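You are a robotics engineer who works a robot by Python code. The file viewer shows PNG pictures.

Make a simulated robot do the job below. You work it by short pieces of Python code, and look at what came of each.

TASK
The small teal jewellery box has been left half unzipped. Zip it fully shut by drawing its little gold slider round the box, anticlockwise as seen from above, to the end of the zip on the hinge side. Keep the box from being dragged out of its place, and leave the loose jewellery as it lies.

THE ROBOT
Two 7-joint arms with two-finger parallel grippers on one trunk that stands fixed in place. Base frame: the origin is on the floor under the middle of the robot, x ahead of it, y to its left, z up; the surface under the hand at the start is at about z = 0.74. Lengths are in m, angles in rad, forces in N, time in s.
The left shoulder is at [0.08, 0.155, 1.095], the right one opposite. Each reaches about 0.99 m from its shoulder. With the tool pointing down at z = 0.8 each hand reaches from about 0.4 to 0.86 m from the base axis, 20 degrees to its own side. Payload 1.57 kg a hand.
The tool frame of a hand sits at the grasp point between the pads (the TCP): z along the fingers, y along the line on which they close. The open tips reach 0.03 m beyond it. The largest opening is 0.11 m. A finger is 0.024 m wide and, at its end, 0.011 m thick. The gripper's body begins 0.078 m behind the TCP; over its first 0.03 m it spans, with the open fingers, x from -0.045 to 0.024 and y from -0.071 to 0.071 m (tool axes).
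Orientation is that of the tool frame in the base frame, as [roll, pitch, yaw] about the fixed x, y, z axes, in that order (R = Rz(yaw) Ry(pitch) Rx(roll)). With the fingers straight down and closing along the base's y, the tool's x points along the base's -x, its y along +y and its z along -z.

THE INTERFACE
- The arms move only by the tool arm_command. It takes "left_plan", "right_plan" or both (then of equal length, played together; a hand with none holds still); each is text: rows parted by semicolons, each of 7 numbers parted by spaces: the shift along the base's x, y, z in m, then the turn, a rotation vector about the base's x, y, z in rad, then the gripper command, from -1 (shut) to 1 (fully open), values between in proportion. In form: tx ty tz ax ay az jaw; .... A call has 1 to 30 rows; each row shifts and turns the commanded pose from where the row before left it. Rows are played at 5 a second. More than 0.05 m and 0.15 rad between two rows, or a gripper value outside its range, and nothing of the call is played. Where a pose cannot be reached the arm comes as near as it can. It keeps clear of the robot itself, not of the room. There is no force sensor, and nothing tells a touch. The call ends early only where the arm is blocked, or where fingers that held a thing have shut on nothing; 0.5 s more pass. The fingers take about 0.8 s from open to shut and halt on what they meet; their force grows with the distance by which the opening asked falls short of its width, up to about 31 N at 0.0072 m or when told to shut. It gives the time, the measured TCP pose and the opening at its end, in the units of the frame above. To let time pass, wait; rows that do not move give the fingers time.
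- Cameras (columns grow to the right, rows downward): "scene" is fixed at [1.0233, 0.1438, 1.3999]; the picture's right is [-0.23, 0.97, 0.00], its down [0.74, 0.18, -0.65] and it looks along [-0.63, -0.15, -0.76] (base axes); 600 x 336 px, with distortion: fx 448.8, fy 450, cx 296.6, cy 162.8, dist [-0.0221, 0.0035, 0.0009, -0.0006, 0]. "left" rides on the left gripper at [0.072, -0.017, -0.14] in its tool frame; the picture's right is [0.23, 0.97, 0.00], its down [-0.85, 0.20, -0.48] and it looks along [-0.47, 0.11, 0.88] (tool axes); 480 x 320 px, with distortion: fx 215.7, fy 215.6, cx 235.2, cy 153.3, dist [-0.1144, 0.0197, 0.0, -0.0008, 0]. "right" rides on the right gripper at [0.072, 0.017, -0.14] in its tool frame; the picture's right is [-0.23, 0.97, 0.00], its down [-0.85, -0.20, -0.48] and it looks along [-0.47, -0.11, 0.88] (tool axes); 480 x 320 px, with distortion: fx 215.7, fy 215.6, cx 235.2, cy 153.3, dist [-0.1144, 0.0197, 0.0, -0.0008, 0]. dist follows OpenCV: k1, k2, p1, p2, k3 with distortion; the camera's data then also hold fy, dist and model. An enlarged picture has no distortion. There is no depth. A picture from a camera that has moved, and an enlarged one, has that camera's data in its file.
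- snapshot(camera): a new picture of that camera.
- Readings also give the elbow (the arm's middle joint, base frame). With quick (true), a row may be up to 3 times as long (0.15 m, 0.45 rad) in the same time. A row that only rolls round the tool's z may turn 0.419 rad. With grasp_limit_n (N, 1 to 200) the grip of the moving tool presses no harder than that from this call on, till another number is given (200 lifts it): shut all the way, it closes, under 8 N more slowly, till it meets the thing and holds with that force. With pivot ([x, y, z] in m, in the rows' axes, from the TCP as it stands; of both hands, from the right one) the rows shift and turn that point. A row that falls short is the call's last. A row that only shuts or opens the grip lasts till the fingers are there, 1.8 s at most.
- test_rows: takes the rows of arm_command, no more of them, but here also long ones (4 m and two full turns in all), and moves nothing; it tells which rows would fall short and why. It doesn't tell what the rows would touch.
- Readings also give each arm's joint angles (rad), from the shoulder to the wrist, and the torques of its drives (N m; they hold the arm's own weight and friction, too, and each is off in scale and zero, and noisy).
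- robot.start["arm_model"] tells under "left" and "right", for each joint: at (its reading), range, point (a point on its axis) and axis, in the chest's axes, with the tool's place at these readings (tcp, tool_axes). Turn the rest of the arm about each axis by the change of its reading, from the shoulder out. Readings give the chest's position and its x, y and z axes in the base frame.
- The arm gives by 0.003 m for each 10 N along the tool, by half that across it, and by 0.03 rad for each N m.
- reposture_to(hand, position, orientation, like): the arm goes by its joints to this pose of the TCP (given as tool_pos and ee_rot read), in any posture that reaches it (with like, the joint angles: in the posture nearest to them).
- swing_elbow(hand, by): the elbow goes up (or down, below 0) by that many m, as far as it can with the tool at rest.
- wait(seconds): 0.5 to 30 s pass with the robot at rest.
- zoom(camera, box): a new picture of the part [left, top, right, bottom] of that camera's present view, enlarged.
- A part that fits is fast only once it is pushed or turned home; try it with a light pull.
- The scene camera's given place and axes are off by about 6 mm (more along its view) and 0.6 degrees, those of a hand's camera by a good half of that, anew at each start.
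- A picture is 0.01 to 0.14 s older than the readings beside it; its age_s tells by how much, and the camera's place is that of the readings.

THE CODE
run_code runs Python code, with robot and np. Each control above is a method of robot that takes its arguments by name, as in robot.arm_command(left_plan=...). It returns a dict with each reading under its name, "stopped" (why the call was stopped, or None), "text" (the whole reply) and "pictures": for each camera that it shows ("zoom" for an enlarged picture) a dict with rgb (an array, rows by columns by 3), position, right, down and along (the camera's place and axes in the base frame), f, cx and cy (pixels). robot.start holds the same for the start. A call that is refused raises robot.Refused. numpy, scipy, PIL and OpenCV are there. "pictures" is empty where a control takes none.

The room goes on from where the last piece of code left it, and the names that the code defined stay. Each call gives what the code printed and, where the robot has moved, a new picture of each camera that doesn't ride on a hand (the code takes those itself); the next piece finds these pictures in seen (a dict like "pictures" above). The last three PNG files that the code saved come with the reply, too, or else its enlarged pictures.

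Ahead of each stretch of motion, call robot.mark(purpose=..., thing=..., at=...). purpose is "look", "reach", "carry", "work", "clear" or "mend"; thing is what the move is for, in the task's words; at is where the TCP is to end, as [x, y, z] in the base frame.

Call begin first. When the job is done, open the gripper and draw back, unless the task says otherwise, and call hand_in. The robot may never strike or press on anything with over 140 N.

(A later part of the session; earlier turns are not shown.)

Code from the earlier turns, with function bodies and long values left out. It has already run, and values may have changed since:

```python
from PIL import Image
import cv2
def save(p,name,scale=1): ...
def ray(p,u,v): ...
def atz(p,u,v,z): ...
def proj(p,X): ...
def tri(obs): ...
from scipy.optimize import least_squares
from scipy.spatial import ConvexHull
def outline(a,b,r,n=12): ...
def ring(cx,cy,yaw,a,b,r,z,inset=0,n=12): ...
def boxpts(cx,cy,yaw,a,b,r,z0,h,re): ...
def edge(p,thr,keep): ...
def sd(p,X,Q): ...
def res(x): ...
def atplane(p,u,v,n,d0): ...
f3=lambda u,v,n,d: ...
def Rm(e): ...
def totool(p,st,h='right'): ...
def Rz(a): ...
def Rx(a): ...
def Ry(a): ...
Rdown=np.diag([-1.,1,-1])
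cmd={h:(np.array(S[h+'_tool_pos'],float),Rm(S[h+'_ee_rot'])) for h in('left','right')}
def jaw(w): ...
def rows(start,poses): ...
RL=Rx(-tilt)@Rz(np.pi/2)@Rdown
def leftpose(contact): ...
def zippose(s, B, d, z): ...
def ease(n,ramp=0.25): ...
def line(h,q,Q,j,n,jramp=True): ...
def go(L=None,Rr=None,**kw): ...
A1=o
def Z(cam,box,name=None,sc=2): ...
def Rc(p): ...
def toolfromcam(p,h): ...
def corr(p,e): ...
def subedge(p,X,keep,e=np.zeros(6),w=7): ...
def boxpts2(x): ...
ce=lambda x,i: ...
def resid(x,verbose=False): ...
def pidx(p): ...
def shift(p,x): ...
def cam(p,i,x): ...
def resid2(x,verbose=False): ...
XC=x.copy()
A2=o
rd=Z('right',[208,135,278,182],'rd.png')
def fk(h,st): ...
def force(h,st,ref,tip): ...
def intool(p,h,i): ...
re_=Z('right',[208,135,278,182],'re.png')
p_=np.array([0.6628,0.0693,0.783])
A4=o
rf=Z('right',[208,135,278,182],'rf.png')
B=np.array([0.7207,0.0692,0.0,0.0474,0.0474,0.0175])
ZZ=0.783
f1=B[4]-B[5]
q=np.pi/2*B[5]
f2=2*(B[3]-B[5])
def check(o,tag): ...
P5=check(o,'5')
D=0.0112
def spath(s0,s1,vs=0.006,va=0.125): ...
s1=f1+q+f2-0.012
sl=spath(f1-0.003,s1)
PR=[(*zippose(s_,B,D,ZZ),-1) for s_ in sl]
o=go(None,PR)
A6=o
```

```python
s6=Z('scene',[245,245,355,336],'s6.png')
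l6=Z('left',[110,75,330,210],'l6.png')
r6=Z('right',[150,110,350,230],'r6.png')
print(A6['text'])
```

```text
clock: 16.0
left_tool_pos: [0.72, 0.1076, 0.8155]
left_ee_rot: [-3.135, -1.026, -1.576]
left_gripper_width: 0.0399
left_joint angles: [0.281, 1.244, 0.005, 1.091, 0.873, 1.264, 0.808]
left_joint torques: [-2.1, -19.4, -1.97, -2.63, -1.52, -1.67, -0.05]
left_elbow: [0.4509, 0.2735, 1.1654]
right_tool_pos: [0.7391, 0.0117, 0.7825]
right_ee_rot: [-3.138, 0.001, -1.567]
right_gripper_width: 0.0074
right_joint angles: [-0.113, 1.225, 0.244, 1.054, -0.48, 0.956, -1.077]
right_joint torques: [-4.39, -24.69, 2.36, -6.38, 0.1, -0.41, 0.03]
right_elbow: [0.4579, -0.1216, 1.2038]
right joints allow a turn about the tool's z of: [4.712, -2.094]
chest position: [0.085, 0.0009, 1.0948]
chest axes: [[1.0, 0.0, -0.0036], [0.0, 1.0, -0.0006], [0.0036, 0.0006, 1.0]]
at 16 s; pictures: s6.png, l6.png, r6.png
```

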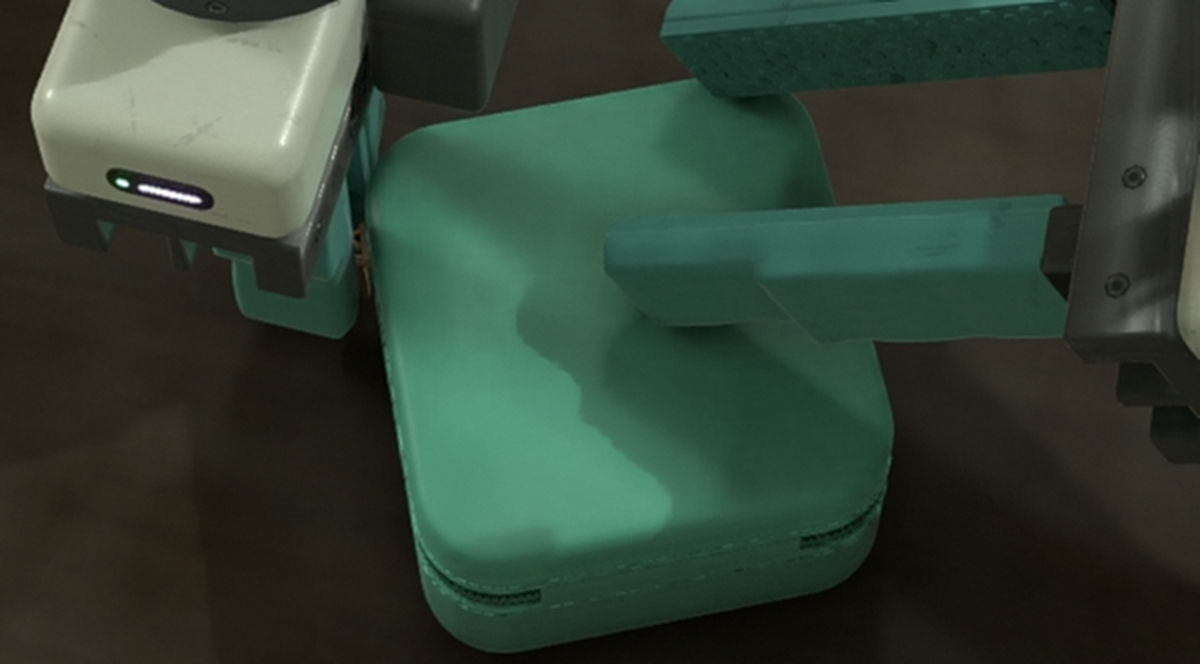

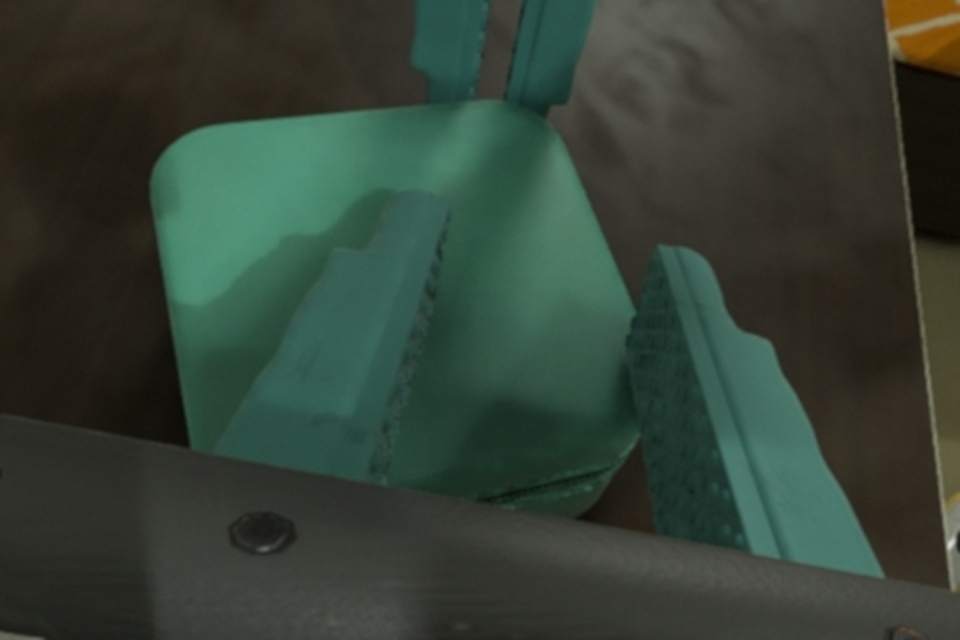

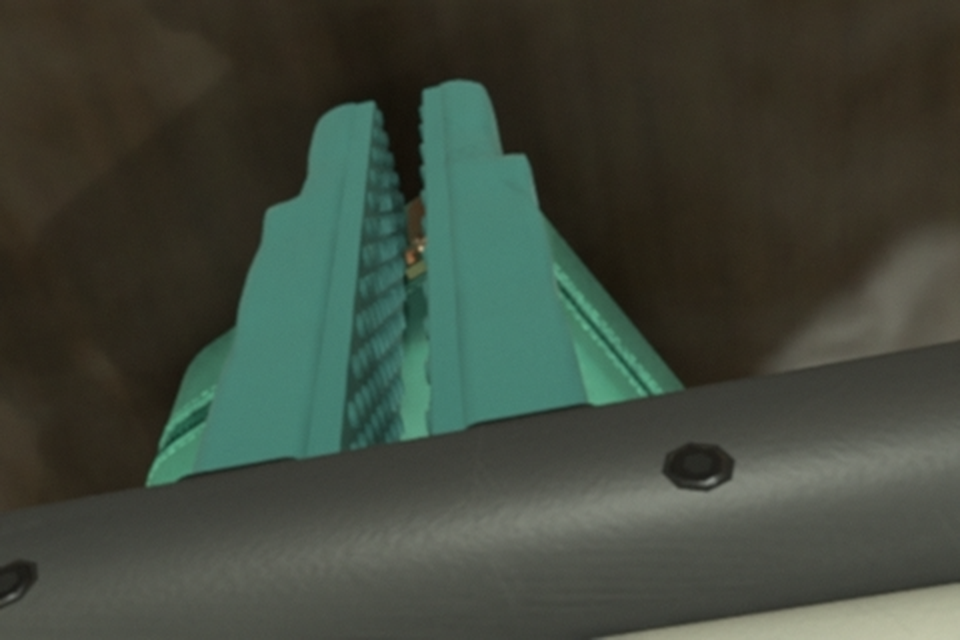

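```python
def fitbox(vs,g,show=None):
    x=XC.copy();x[:3]=g
    for w in(14,6,4):
        QQ=[subedge(p,boxpts2(x),k,ce(XC,i),w=w) for p,i,k in vs]
        def rs(g):
            y=XC.copy();y[:3]=g;X=boxpts2(y)
            return np.concatenate([sd(corr(p,ce(XC,i)),X,Q)-0.5 for (p,i,k),Q in zip(vs,QQ)])
        s=least_squares(rs,x[:3],x_scale=[.001,.001,.02],loss='cauchy',f_scale=0.7);x[:3]=s.x
    if show:
        p,i,k=vs[0];im=cv2.resize(p['rgb'],None,fx=2,fy=2,interpolation=cv2.INTER_CUBIC);uv=proj(corr(p,ce(XC,i)),boxpts2(x));H=ConvexHull(uv)
        cv2.polylines(im,[(uv[H.vertices]*2+1).astype(np.int32)],True,(255,0,0),1);Image.fromarray(im).save(show)
    return s.x,np.median(np.abs(s.fun))
k6=lambda u,v:(v>350) or (420<u<660 and v<150) or (u>800 and 110<v<195)
g6,e=fitbox([(s6,0,k6)],[0.752,0.081,0.42],'f.png');print(g6,e,np.degrees(g6[2]))
print(fitbox([(l6,2,lambda u,v:(u<400 and v<430) or (u>560 and 130<v<300))],g6))
print('before',fitbox([(P5[2],0,lambda u,v:(u<430) or v>470)],XC[:3]))
sp=np.array([0.7385,0.011+0.0135,0])-np.r_[g6[:2],0];print('slider in box',Rz(-g6[2])@sp)
for sy in(-1,1):
    c=np.array(A6['left_tool_pos'])+Rm(A6['left_ee_rot'])@[-0.0115,sy*0.024,0.0307];print(c,Rz(-g6[2])@(c-np.r_[g6[:2],0]))
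c0=corr(s6,ce(XC,0))
for uv in[(540,597),(801,543)]: print('zip end',Rz(-g6[2])@(atz(c0,uv[0]/2,uv[1]/2,0.769)-np.r_[g6[:2],0]))
s6b=Z('scene',[252,264,288,296],'s6b.png')
```

```text
[0.7478 0.0803 0.4416] 0.22631331001672095 25.302896523025414
(array([0.7479, 0.0823, 0.4427]), np.float64(0.009571615641217335))
before (array([0.7209, 0.0684, 0.0141]), np.float64(0.013396241154907784))
slider in box [-0.0323 -0.0465  0.    ]
[0.7441 0.0873 0.7898] [-0.0004  0.0079  0.7898]
[0.6961 0.0873 0.7897] [-0.0438  0.0284  0.7897]
zip end [ 0.0473 -0.0259  0.769 ]
zip end [0.0468 0.0262 0.769 ]
at 16 s; pictures: f.png, s6b.png
```

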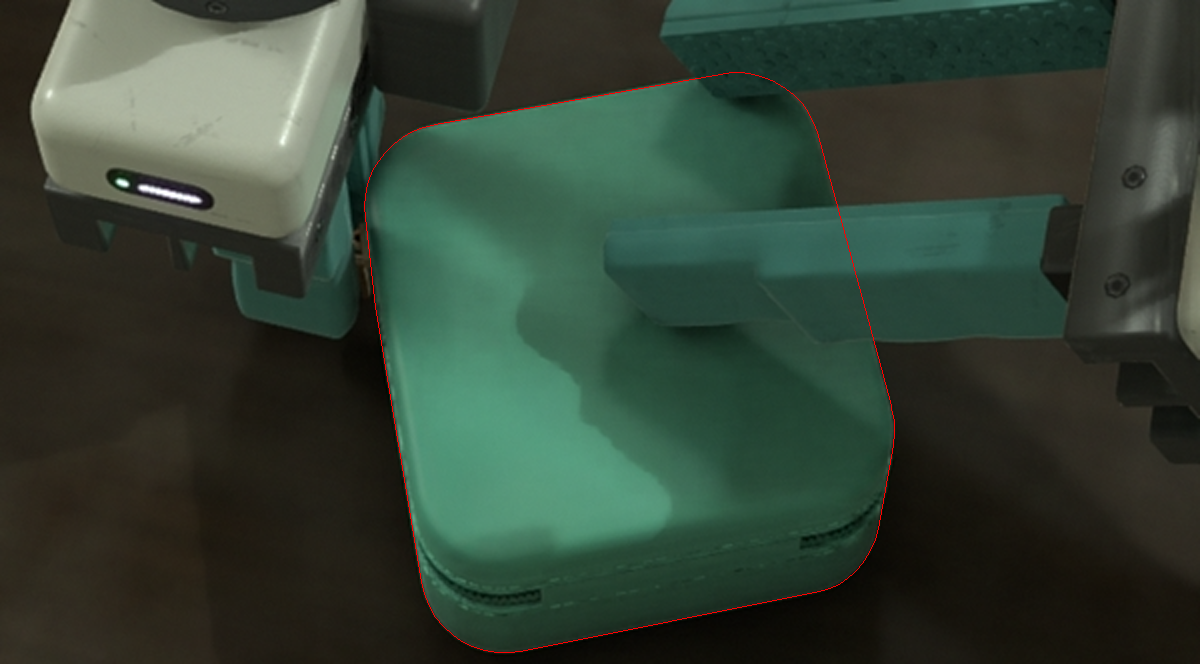

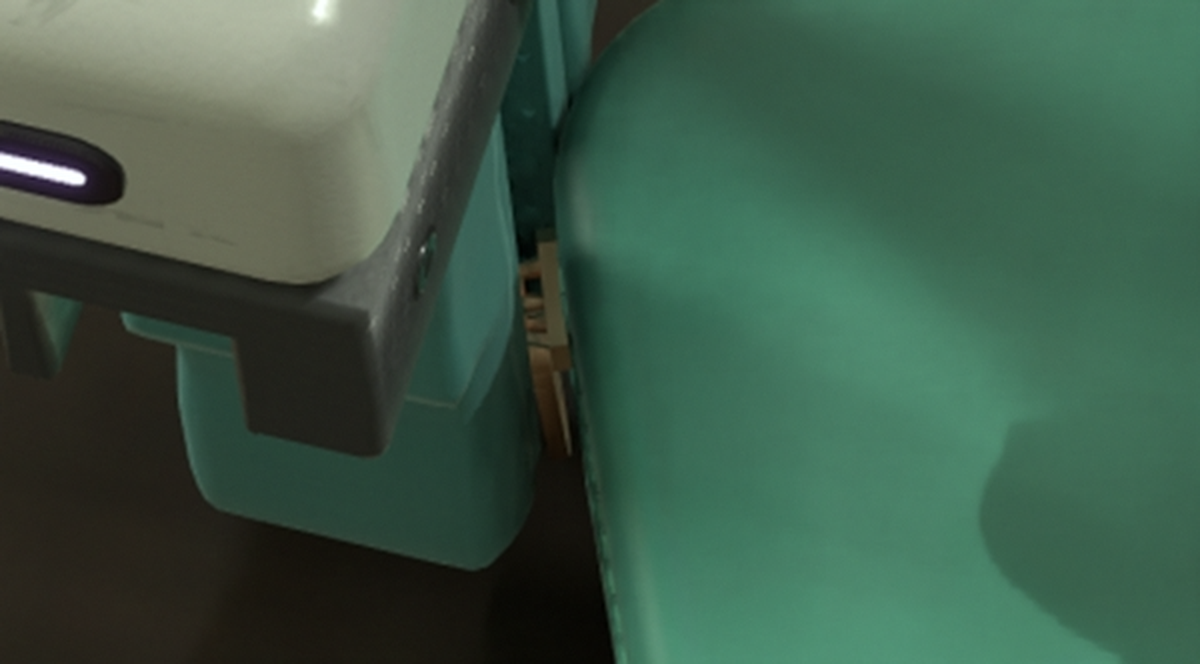

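```python
from scipy.interpolate import PchipInterpolator
def clamppose(g,ztip):
    R=Rz(g[2])@RL;tip=np.r_[g[:2],ztip]+Rz(g[2])@[0,0.007,0];return tip-R@[0,0,0.0307],R
gl=[0.7484,0.081,0.442]
pc,Rcl=clamppose(gl,0.760);ph,_=clamppose(gl,0.813);p0,R0=cmd['left'];print(p0,ph,pc)
# left: wait for the release, lift, swing over while opening, sink astride the box
tk=[0,3,5,10,11,16]
uu=PchipInterpolator([0,4.3,10.3,16],[0,0,1,1]);zz=PchipInterpolator([0,2,5,8,10.5,16,17],[p0[2],p0[2],ph[2]-0.003,ph[2]+0.002,ph[2]-0.002,pc[2],pc[2]])
PL=[]
for i in range(1,17):
    u=float(uu(i));P=p0+u*(pc-p0);P[2]=float(zz(i));PL.append((P,Rz(u*gl[2])@RL,jaw(0.04) if i<5 else 1.0))
r0,Rr0=cmd['right'];pst=np.array([0.690,0.004,0.783])
xx=PchipInterpolator([0,4,12,16],[r0[0],r0[0],pst[0],pst[0]]);yy=PchipInterpolator([0,2,6,16],[r0[1],r0[1],pst[1],pst[1]])
PR=[(np.array([float(xx(i)),float(yy(i)),0.783]),Rr0,jaw(0.02)) for i in range(1,17)]
t=robot.test_rows(left_plan=rows(cmd['left'],PL),right_plan=rows(cmd['right'],PR));print(t['text'])
print(np.array([p[0] for p in PL]))
if 'every row is in reach' in t['text']:
    robot.mark(purpose='mend',thing='jewellery box (grip it by its sides after it slid)',at=list(pc))
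    o=go(PL[1:],PR[1:]);A7=o
    s7=Z('scene',[245,245,355,336],'s7.png');l7=Z('left',[110,75,360,230],'l7.png');r7=Z('right',[130,120,290,220],'r7.png')
```

```text
[0.72   0.1083 0.8087] [0.7343 0.1109 0.8293] [0.7343 0.1109 0.7763]
every row is in reach
[[0.72   0.1083 0.8087]
 [0.72   0.1083 0.8087]
 [0.72   0.1083 0.8126]
 [0.72   0.1083 0.8205]
 [0.7205 0.1084 0.8263]
 [0.7228 0.1088 0.8287]
 [0.7261 0.1094 0.8305]
 [0.7296 0.11   0.8313]
 [0.7325 0.1106 0.8305]
 [0.7342 0.1108 0.8285]
 [0.7343 0.1109 0.825 ]
 [0.7343 0.1109 0.816 ]
 [0.7343 0.1109 0.8034]
 [0.7343 0.1109 0.7904]
 [0.7343 0.1109 0.7803]
 [0.7343 0.1109 0.7763]]
stopped None t 19.6
left [0.733  0.1103 0.7762] err [-0.0013 -0.0006 -0.0001] rot [-0.0055  0.003  -0.0033] w 0.1097
   q [0.353, 1.176, 0.093, 1.429, 1.229, 0.833, 0.641] tau [-3.64, -27.31, 3.84, -4.95, 0.54, 0.69, -0.06]
right [0.6898 0.0047 0.7828] err [-0.0002  0.0007 -0.0002] rot [ 0.     -0.0016  0.0018] w 0.0205
   q [-0.108, 1.101, 0.218, 1.339, -0.497, 0.805, -0.997] tau [-3.89, -24.14, 3.2, -6.8, 0.18, -0.13, 0.03]
at 20 s; pictures: scene, s7.png, l7.png, r7.png
```

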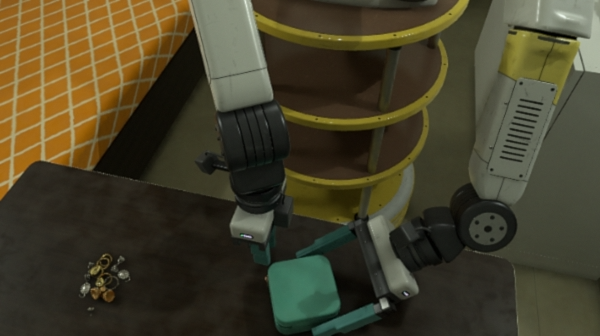

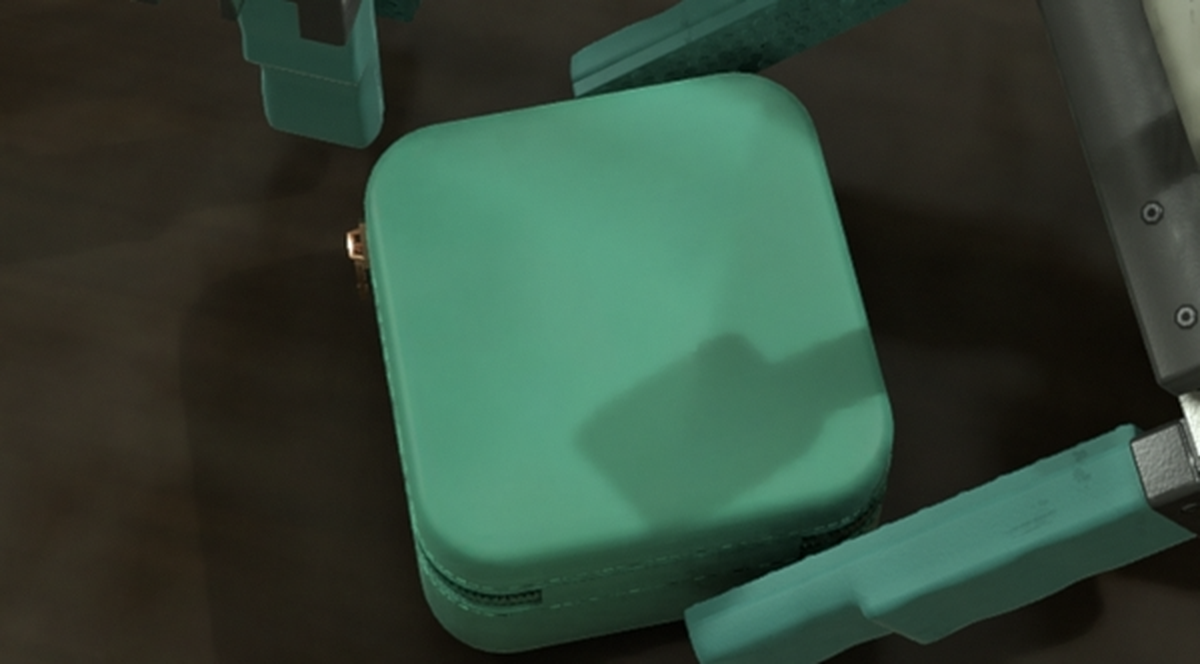

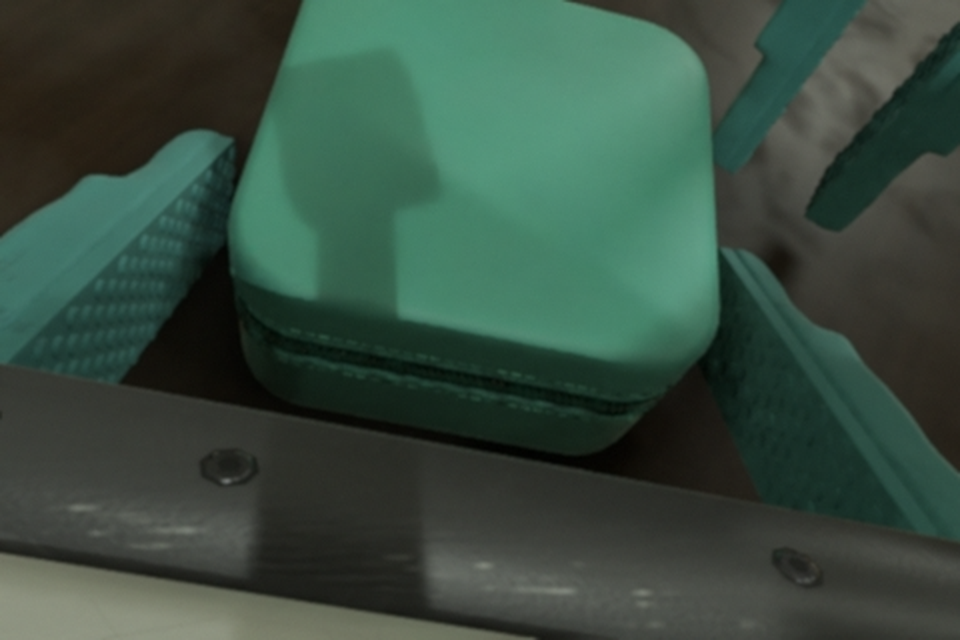

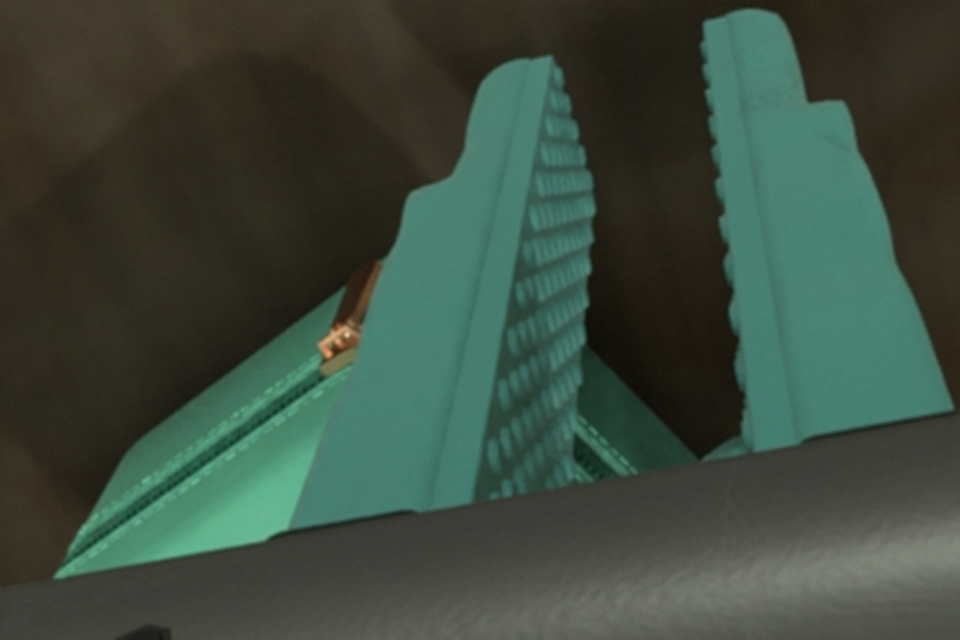

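```python
gh=np.array([0.7207,0.0697,0.003]);gl=np.array(gl)
PL=[(pc,Rcl,-1)]
for u in ease(7):
    g=gl+u*(gh-gl);g[1]=gl[1]+u**2.5*(gh[1]-gl[1]);PL.append((*clamppose(g,0.760),-1))
PL[-1]=(*clamppose(gh,0.7585),-1)
robot.mark(purpose='mend',thing='jewellery box (back to its place, and held there)',at=list(PL[-1][0]))
o=go(PL,None,grasp_limit_n=200);A8=o
P8=check(o,'8')
kk=lambda u,v:(v<130 and u>450) or (u<400 and v>330)
print(fitbox([(P8[2],0,lambda u,v:(v<200 and u>450) or (u<520 and v>330))],[0.72,0.069,0]))
```

```text
stopped None t 21.9
left [0.7196 0.1018 0.7762] err [-0.001  -0.0009  0.0014] rot [0.0033 0.0014 0.0006] w 0.0937
   q [0.271, 1.316, -0.012, 1.047, 0.885, 1.237, 0.789] tau [-3.83, -25.38, 1.14, -5.1, 0.27, 0.01, -0.02]
right [0.6898 0.0047 0.783 ] err [-0.0002  0.0007  0.    ] rot [ 0.     -0.0016  0.0018] w 0.0205
   q [-0.108, 1.101, 0.218, 1.339, -0.497, 0.805, -0.997] tau [-3.94, -23.77, 3.48, -6.15, 0.18, -0.09, -0.06]
left [ 0.1676 -0.5479 -4.3886] right [-0.8424  1.0402  0.2987]
[0.6879 0.0042 0.7835]
(array([0.7206, 0.0685, 0.0078]), np.float64(0.04442188723093743))
at 22 s; pictures: scene, r_8.png, l_8.png, s_8.png
```

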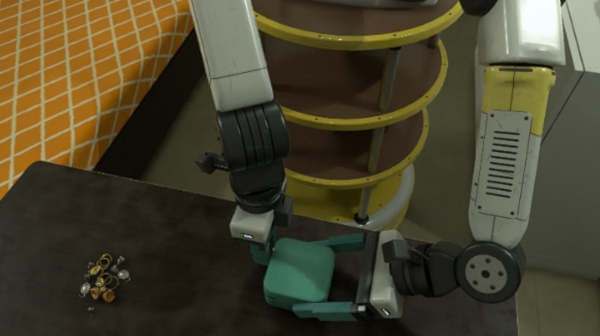

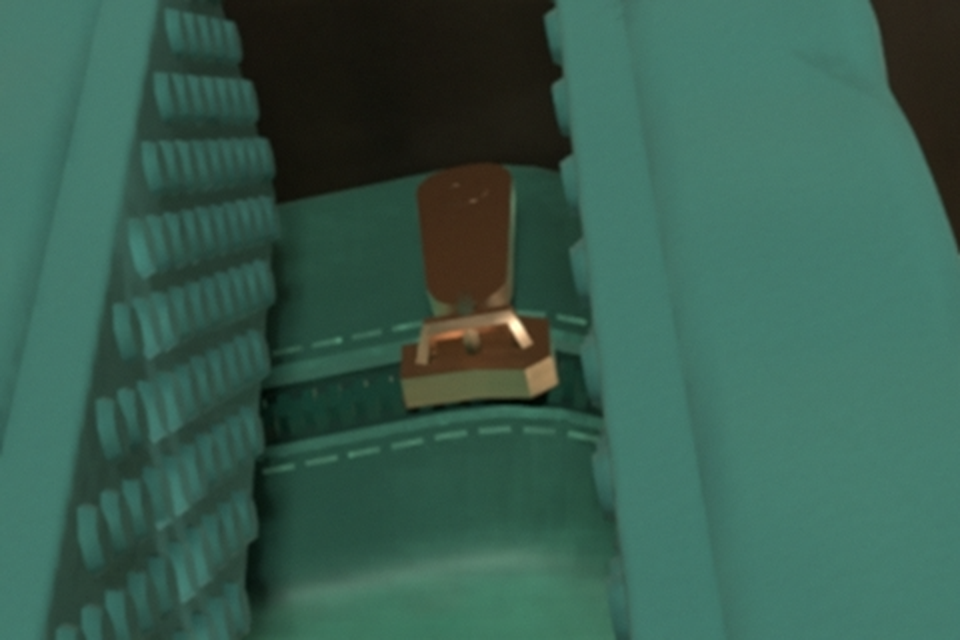

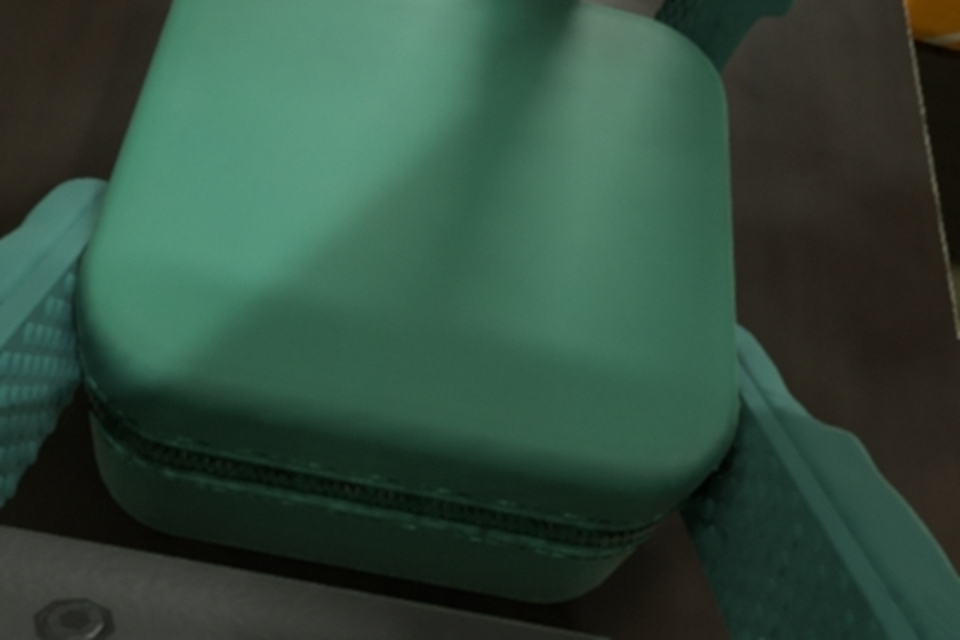

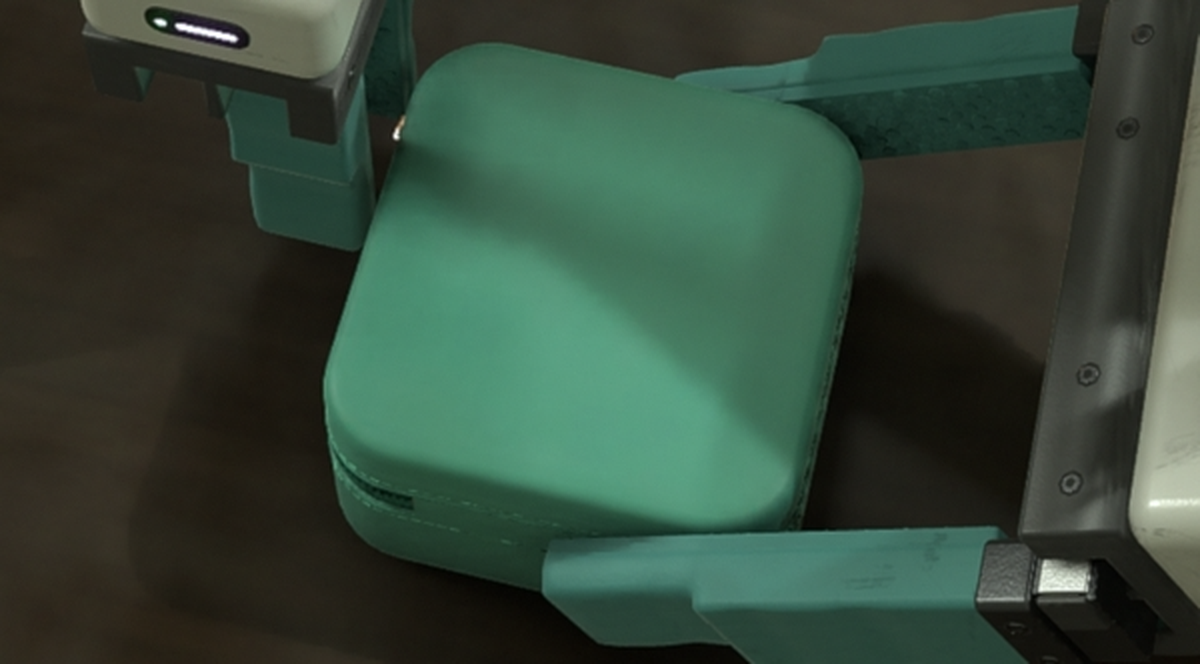

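```python
for nm,p,zt,pts in [('rd',rd,0.7835,[(367,327),(481,306),(376,356),(470,253)]),('re',re_,0.7840,[(369,305),(483,284),(378,334),(472,231)]),('8',P8[0],0.7831,[(402,377),(525,368),(408,409),(511,314)])]:
    t=intool(p,'right',1);print(nm,[atz(t,u/2,v/2,zt-z_)[:2] for (u,v),z_ in zip(pts,(0.771,0.7718,0.7712,0.7697))])
print(fitbox([(P8[1],2,lambda u,v:(u<170 and 10<v<160) or (u>600 and 80<v<300) or (v>450 and u<660))],[0.72,0.069,0]))
```

```text
rd [array([-0.0125, -0.0048]), array([-0.0122,  0.0022]), array([-0.0144, -0.0047]), array([-0.0097,  0.0021])]
re [array([-0.0113, -0.0044]), array([-0.011 ,  0.0026]), array([-0.0133, -0.0043]), array([-0.0085,  0.0025])]
8 [array([-0.0161, -0.0035]), array([-0.0167,  0.0038]), array([-0.0183, -0.0037]), array([-0.0141,  0.0036])]
(array([0.722 , 0.0689, 0.0053]), np.float64(0.24987747188372111))
at 22 s; pictures: none, as the robot has not moved
```

```python
B=np.array([0.7214,0.0689,0.005,0.0474,0.0474,0.0175])
p_=np.array([0.6889,0.0102,0.783]);R90=Rz(np.pi/2+B[2])@Rdown
robot.mark(purpose='mend',thing='gold slider (pinch it again)',at=list(p_))
o=go(None,line('right',p_,R90,jaw(0.02),2)+[(p_,R90,-1)],grasp_limit_n=20);A9=o
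P9=check(o,'9')
```

```text
stopped None t 23.5
left [0.7195 0.1019 0.7762] err [-0.0011 -0.0008  0.0014] rot [ 0.0003  0.0008 -0.0036] w 0.0937
   q [0.271, 1.318, -0.012, 1.044, 0.883, 1.243, 0.791] tau [-4.36, -25.08, 1.43, -4.08, 0.23, 0.29, -0.02]
right [0.6895 0.0094 0.7837] err [ 0.0006 -0.0008  0.0007] rot [-0.003   0.0006  0.0028] w 0.0082
   q [-0.119, 1.107, 0.22, 1.33, -0.497, 0.813, -0.995] tau [-4.44, -24.5, 3.87, -6.17, 0.28, -0.29, 0.0]
left [-0.7379 -1.4948 -4.3308] right [-0.4922  1.8025  1.0822]
[0.6877 0.0088 0.784 ]
at 24 s; pictures: scene, r_9.png, l_9.png, s_9.png
```

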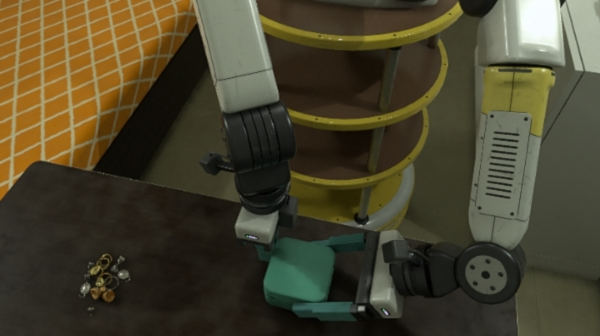

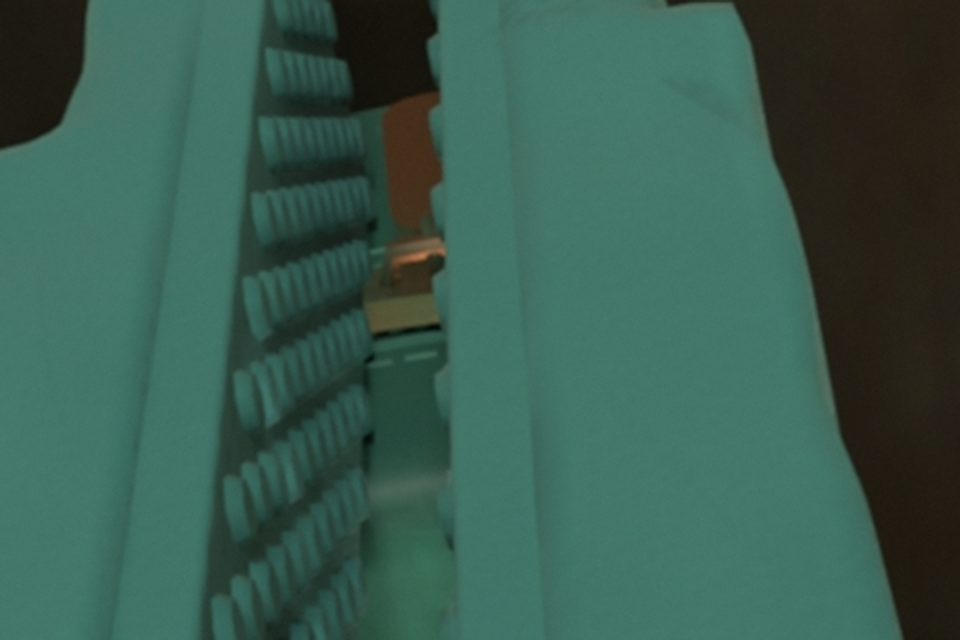

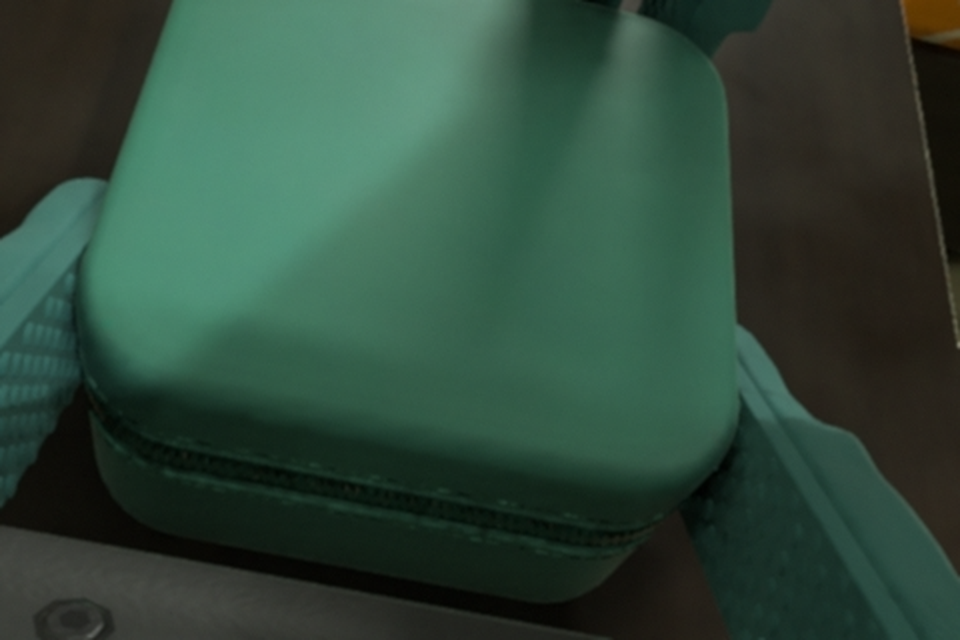

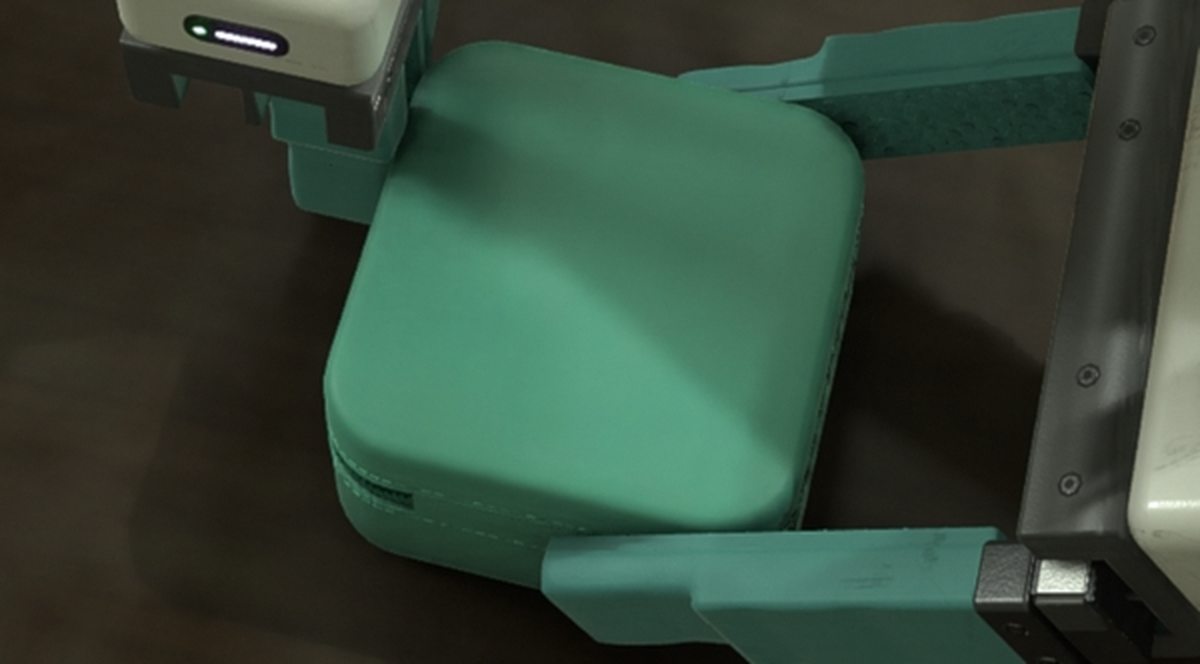

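```python
sA=f1+q-0.0026;sB=f1+q+0.012
pB=zippose(sB,B,D,ZZ)[0]
robot.mark(purpose='work',thing='gold slider of the zip',at=list(pB))
o=go(None,line('right',pB,R90,-1,5));A10=o
P10=check(o,'10')
print(fitbox([(P10[2],0,lambda u,v:(v<200 and u>470) or (u<520 and v>330))],[0.72,0.069,0]))
```

```text
stopped None t 24.8
left [0.7218 0.1038 0.7767] err [0.0012 0.0011 0.0019] rot [0.0043 0.0003 0.0043] w 0.0937
   q [0.271, 1.318, -0.012, 1.044, 0.885, 1.239, 0.792] tau [-5.25, -24.82, 2.04, -3.63, -0.11, 0.69, -0.11]
right [0.7021 0.0101 0.7829] err [-0.0017 -0.0001 -0.0001] rot [-0.003   0.0026  0.0048] w 0.0081
   q [-0.117, 1.138, 0.227, 1.258, -0.492, 0.855, -1.021] tau [-4.91, -24.99, 4.13, -7.81, 0.26, -0.83, -0.05]
left [-2.5398 -2.1125 -4.4126] right [1.5115 2.6892 1.2546]
[0.7014 0.0096 0.7837]
(array([0.7214, 0.069 , 0.0071]), np.float64(0.05970395760817837))
at 25 s; pictures: scene, r_10.png, l_10.png, s_10.png
```

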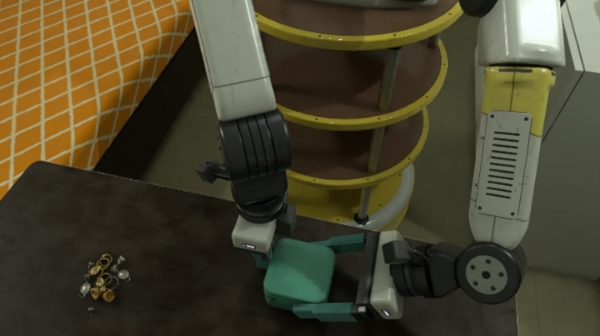

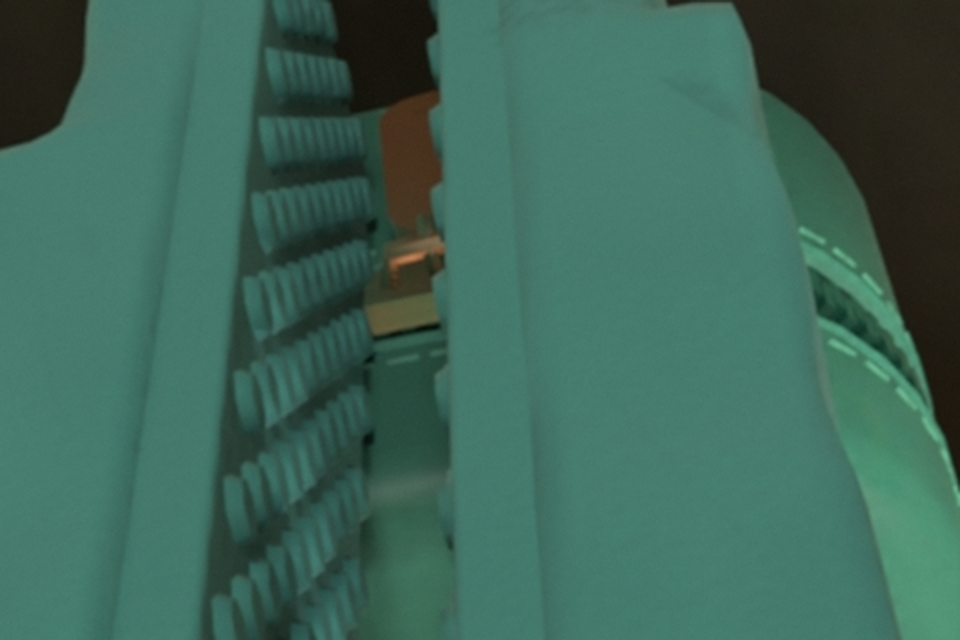

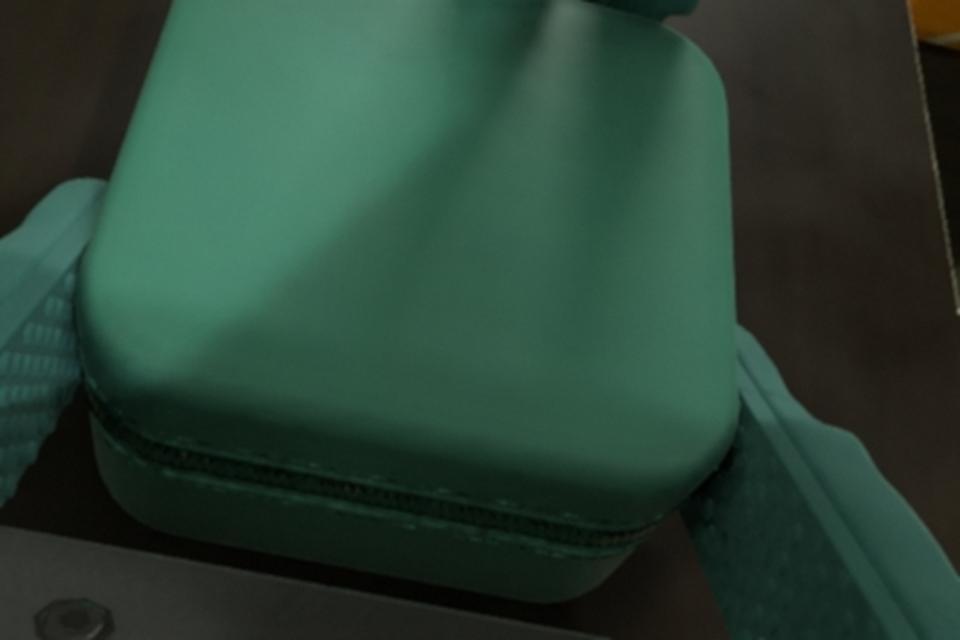

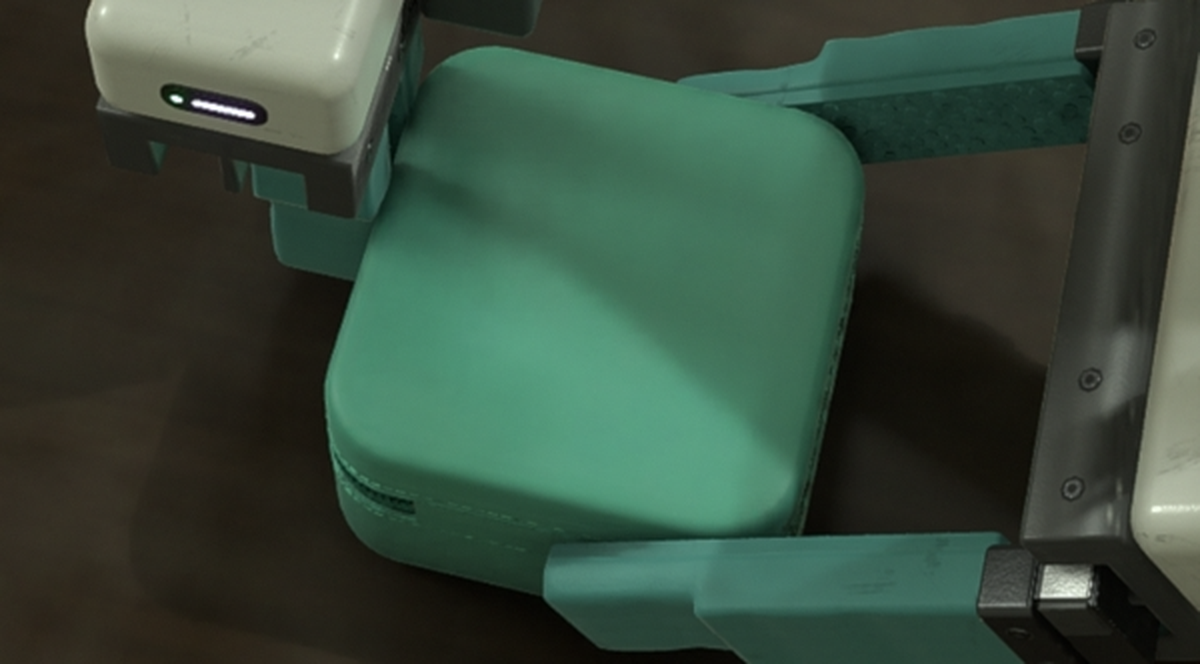

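```python
B=np.array([0.7214,0.0686,0.006,0.0474,0.0474,0.0175])
def zp(s_,lead=0.002):
    P,R=zippose(s_,B,D,ZZ);return P-R[:,1]*lead,R
sC=f1+q+f2+q*0.5
sl=spath(sB,sC,va=0.11);print(len(sl))
PR=[(*zp(s_,0.002*min(1,(i+1)/5)),-1) for i,s_ in enumerate(sl)]
t=robot.test_rows(right_plan=rows(cmd['right'],PR+[(*zp(f1+2*q+f2),-1),(*zp(f1+2*q+f2+0.006),-1)]));print(t['text'])
if 'every row is in reach' in t['text']:
    robot.mark(purpose='work',thing='gold slider of the zip',at=list(PR[-1][0]))
    o=go(None,PR);A11=o
    P11=check(o,'11')
    print(fitbox([(P11[2],0,lambda u,v:(v<200 and u>560) or (u>800 and v<480) or (400<u<520 and v>530))],[0.72,0.069,0]))
```

```text
18
every row is in reach
stopped None t 28.8
left [0.7216 0.1034 0.7767] err [0.001  0.0007 0.0019] rot [0.0043 0.0003 0.0043] w 0.0937
   q [0.271, 1.316, -0.012, 1.045, 0.885, 1.237, 0.791] tau [-4.17, -24.76, 1.51, -3.89, 0.01, 0.37, -0.11]
right [0.7731 0.0194 0.7823] err [-0.0002 -0.0007 -0.0007] rot [0.0011 0.0017 0.0024] w 0.0081
   q [-0.093, 1.36, 0.384, 0.78, -0.593, 1.127, -1.892] tau [-4.65, -27.43, 3.72, -7.54, 0.07, -0.61, -0.04]
left [-1.4608 -1.2667 -4.6212] right [1.5309 1.0337 4.1417]
[0.7708 0.0183 0.7843]
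(array([0.7212, 0.0686, 0.0072]), np.float64(0.24240586754572746))
at 29 s; pictures: scene, r_11.png, l_11.png, s_11.png
```

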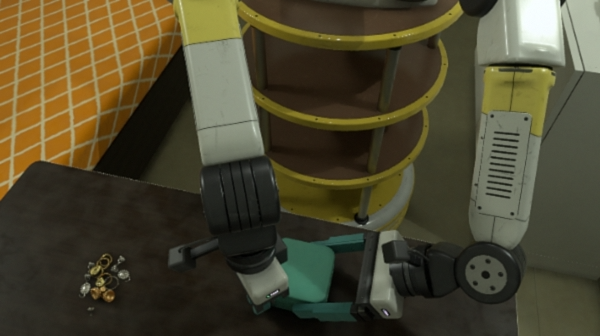

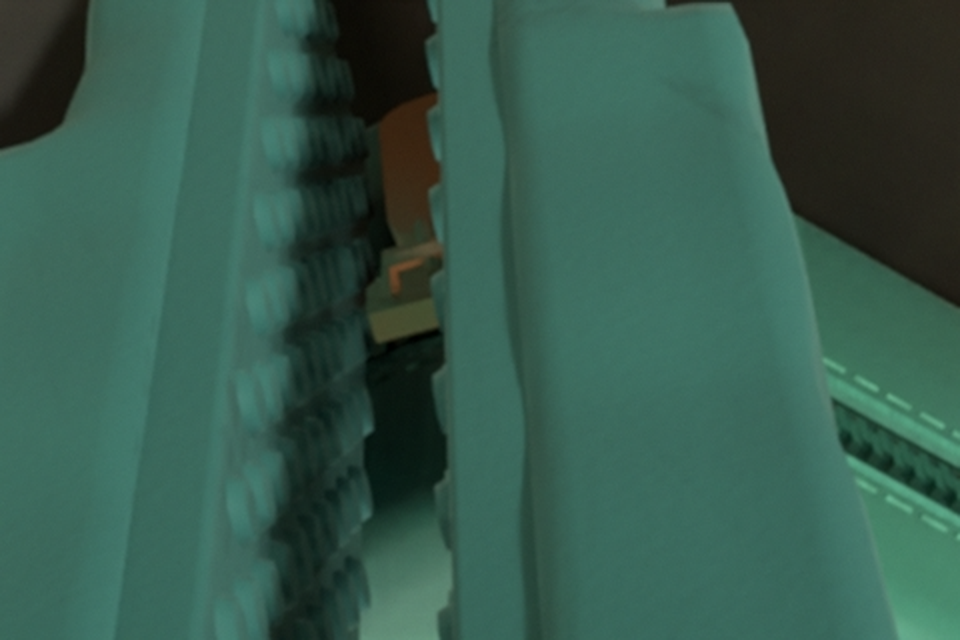

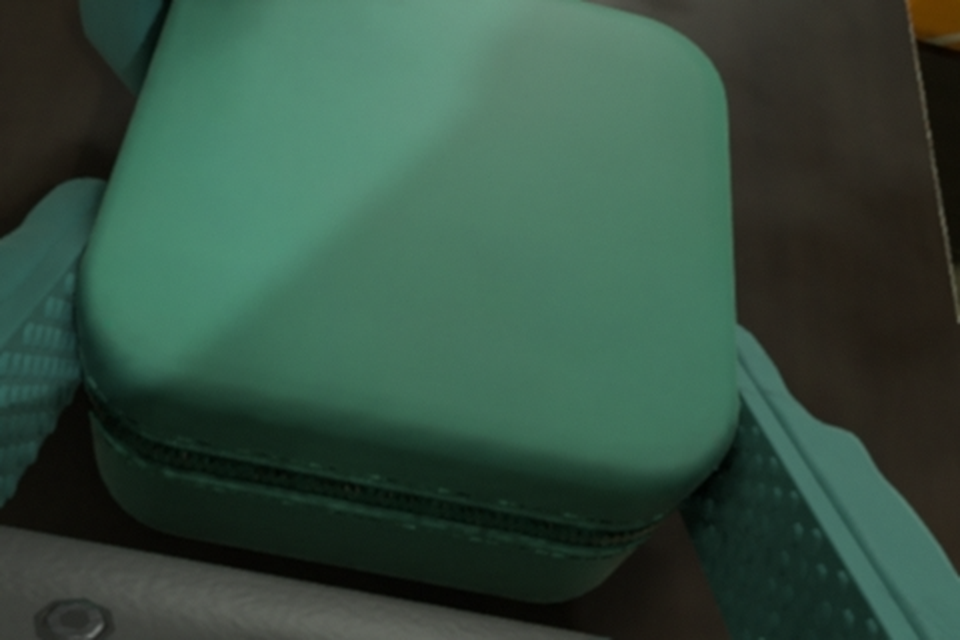

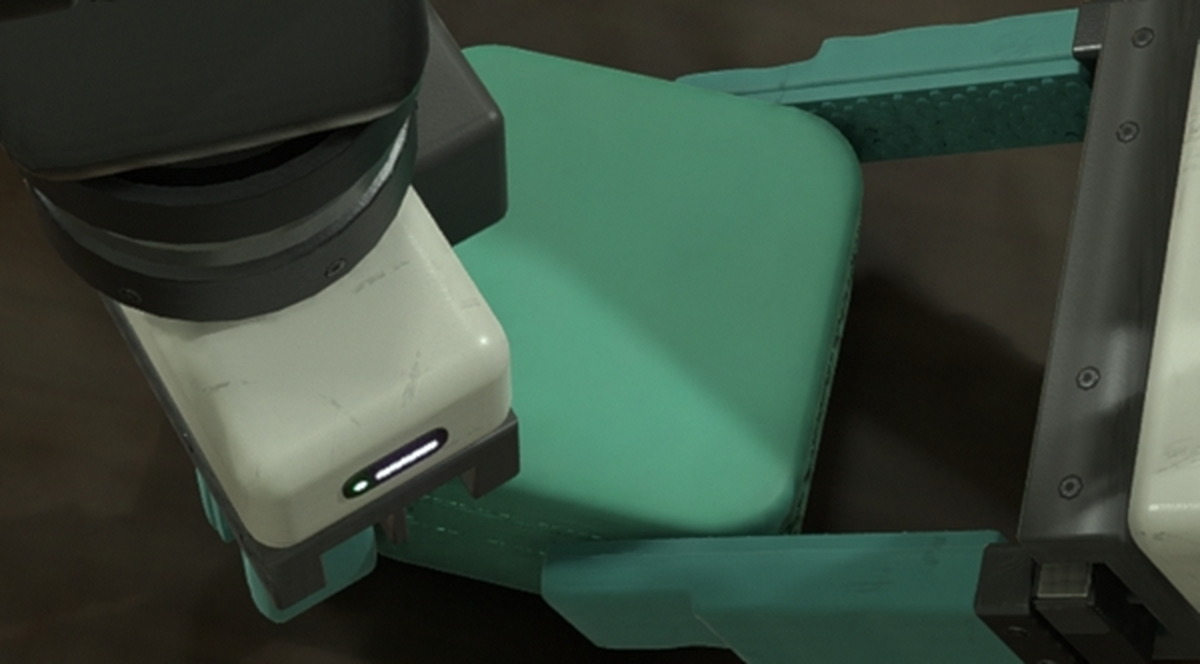

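```python
D=0.0107
sE=f1+2*q+f2+0.004
sl=spath(sC,sE,va=0.11);print(len(sl))
PR=[(*zp(s_),-1) for s_ in sl]
robot.mark(purpose='work',thing='gold slider of the zip',at=list(PR[-1][0]))
o=go(None,PR);A12=o
P12=check(o,'12')
r12=Z('right',[150,110,310,215],'r12.png')
```

```text
10
stopped None t 31.0
left [0.7219 0.1044 0.7756] err [0.0013 0.0017 0.0008] rot [0.0043 0.0014 0.0066] w 0.0937
   q [0.274, 1.314, -0.012, 1.052, 0.888, 1.234, 0.789] tau [-7.89, -24.32, 3.72, -4.46, 0.36, 0.82, -0.23]
right [0.7819 0.0426 0.7824] err [ 0.0023 -0.0024 -0.0006] rot [-0.0126  0.0019  0.001 ] w 0.0081
   q [-0.124, 1.438, 0.478, 0.634, -0.691, 1.216, -2.66] tau [-9.22, -27.11, 6.03, -4.9, 1.6, -0.72, 0.12]
left [-1.3651 -5.6952 -4.7652] right [-1.029   6.9488  4.8501]
[0.7804 0.0407 0.784 ]
at 31 s; pictures: scene, l_12.png, s_12.png, r12.png
```

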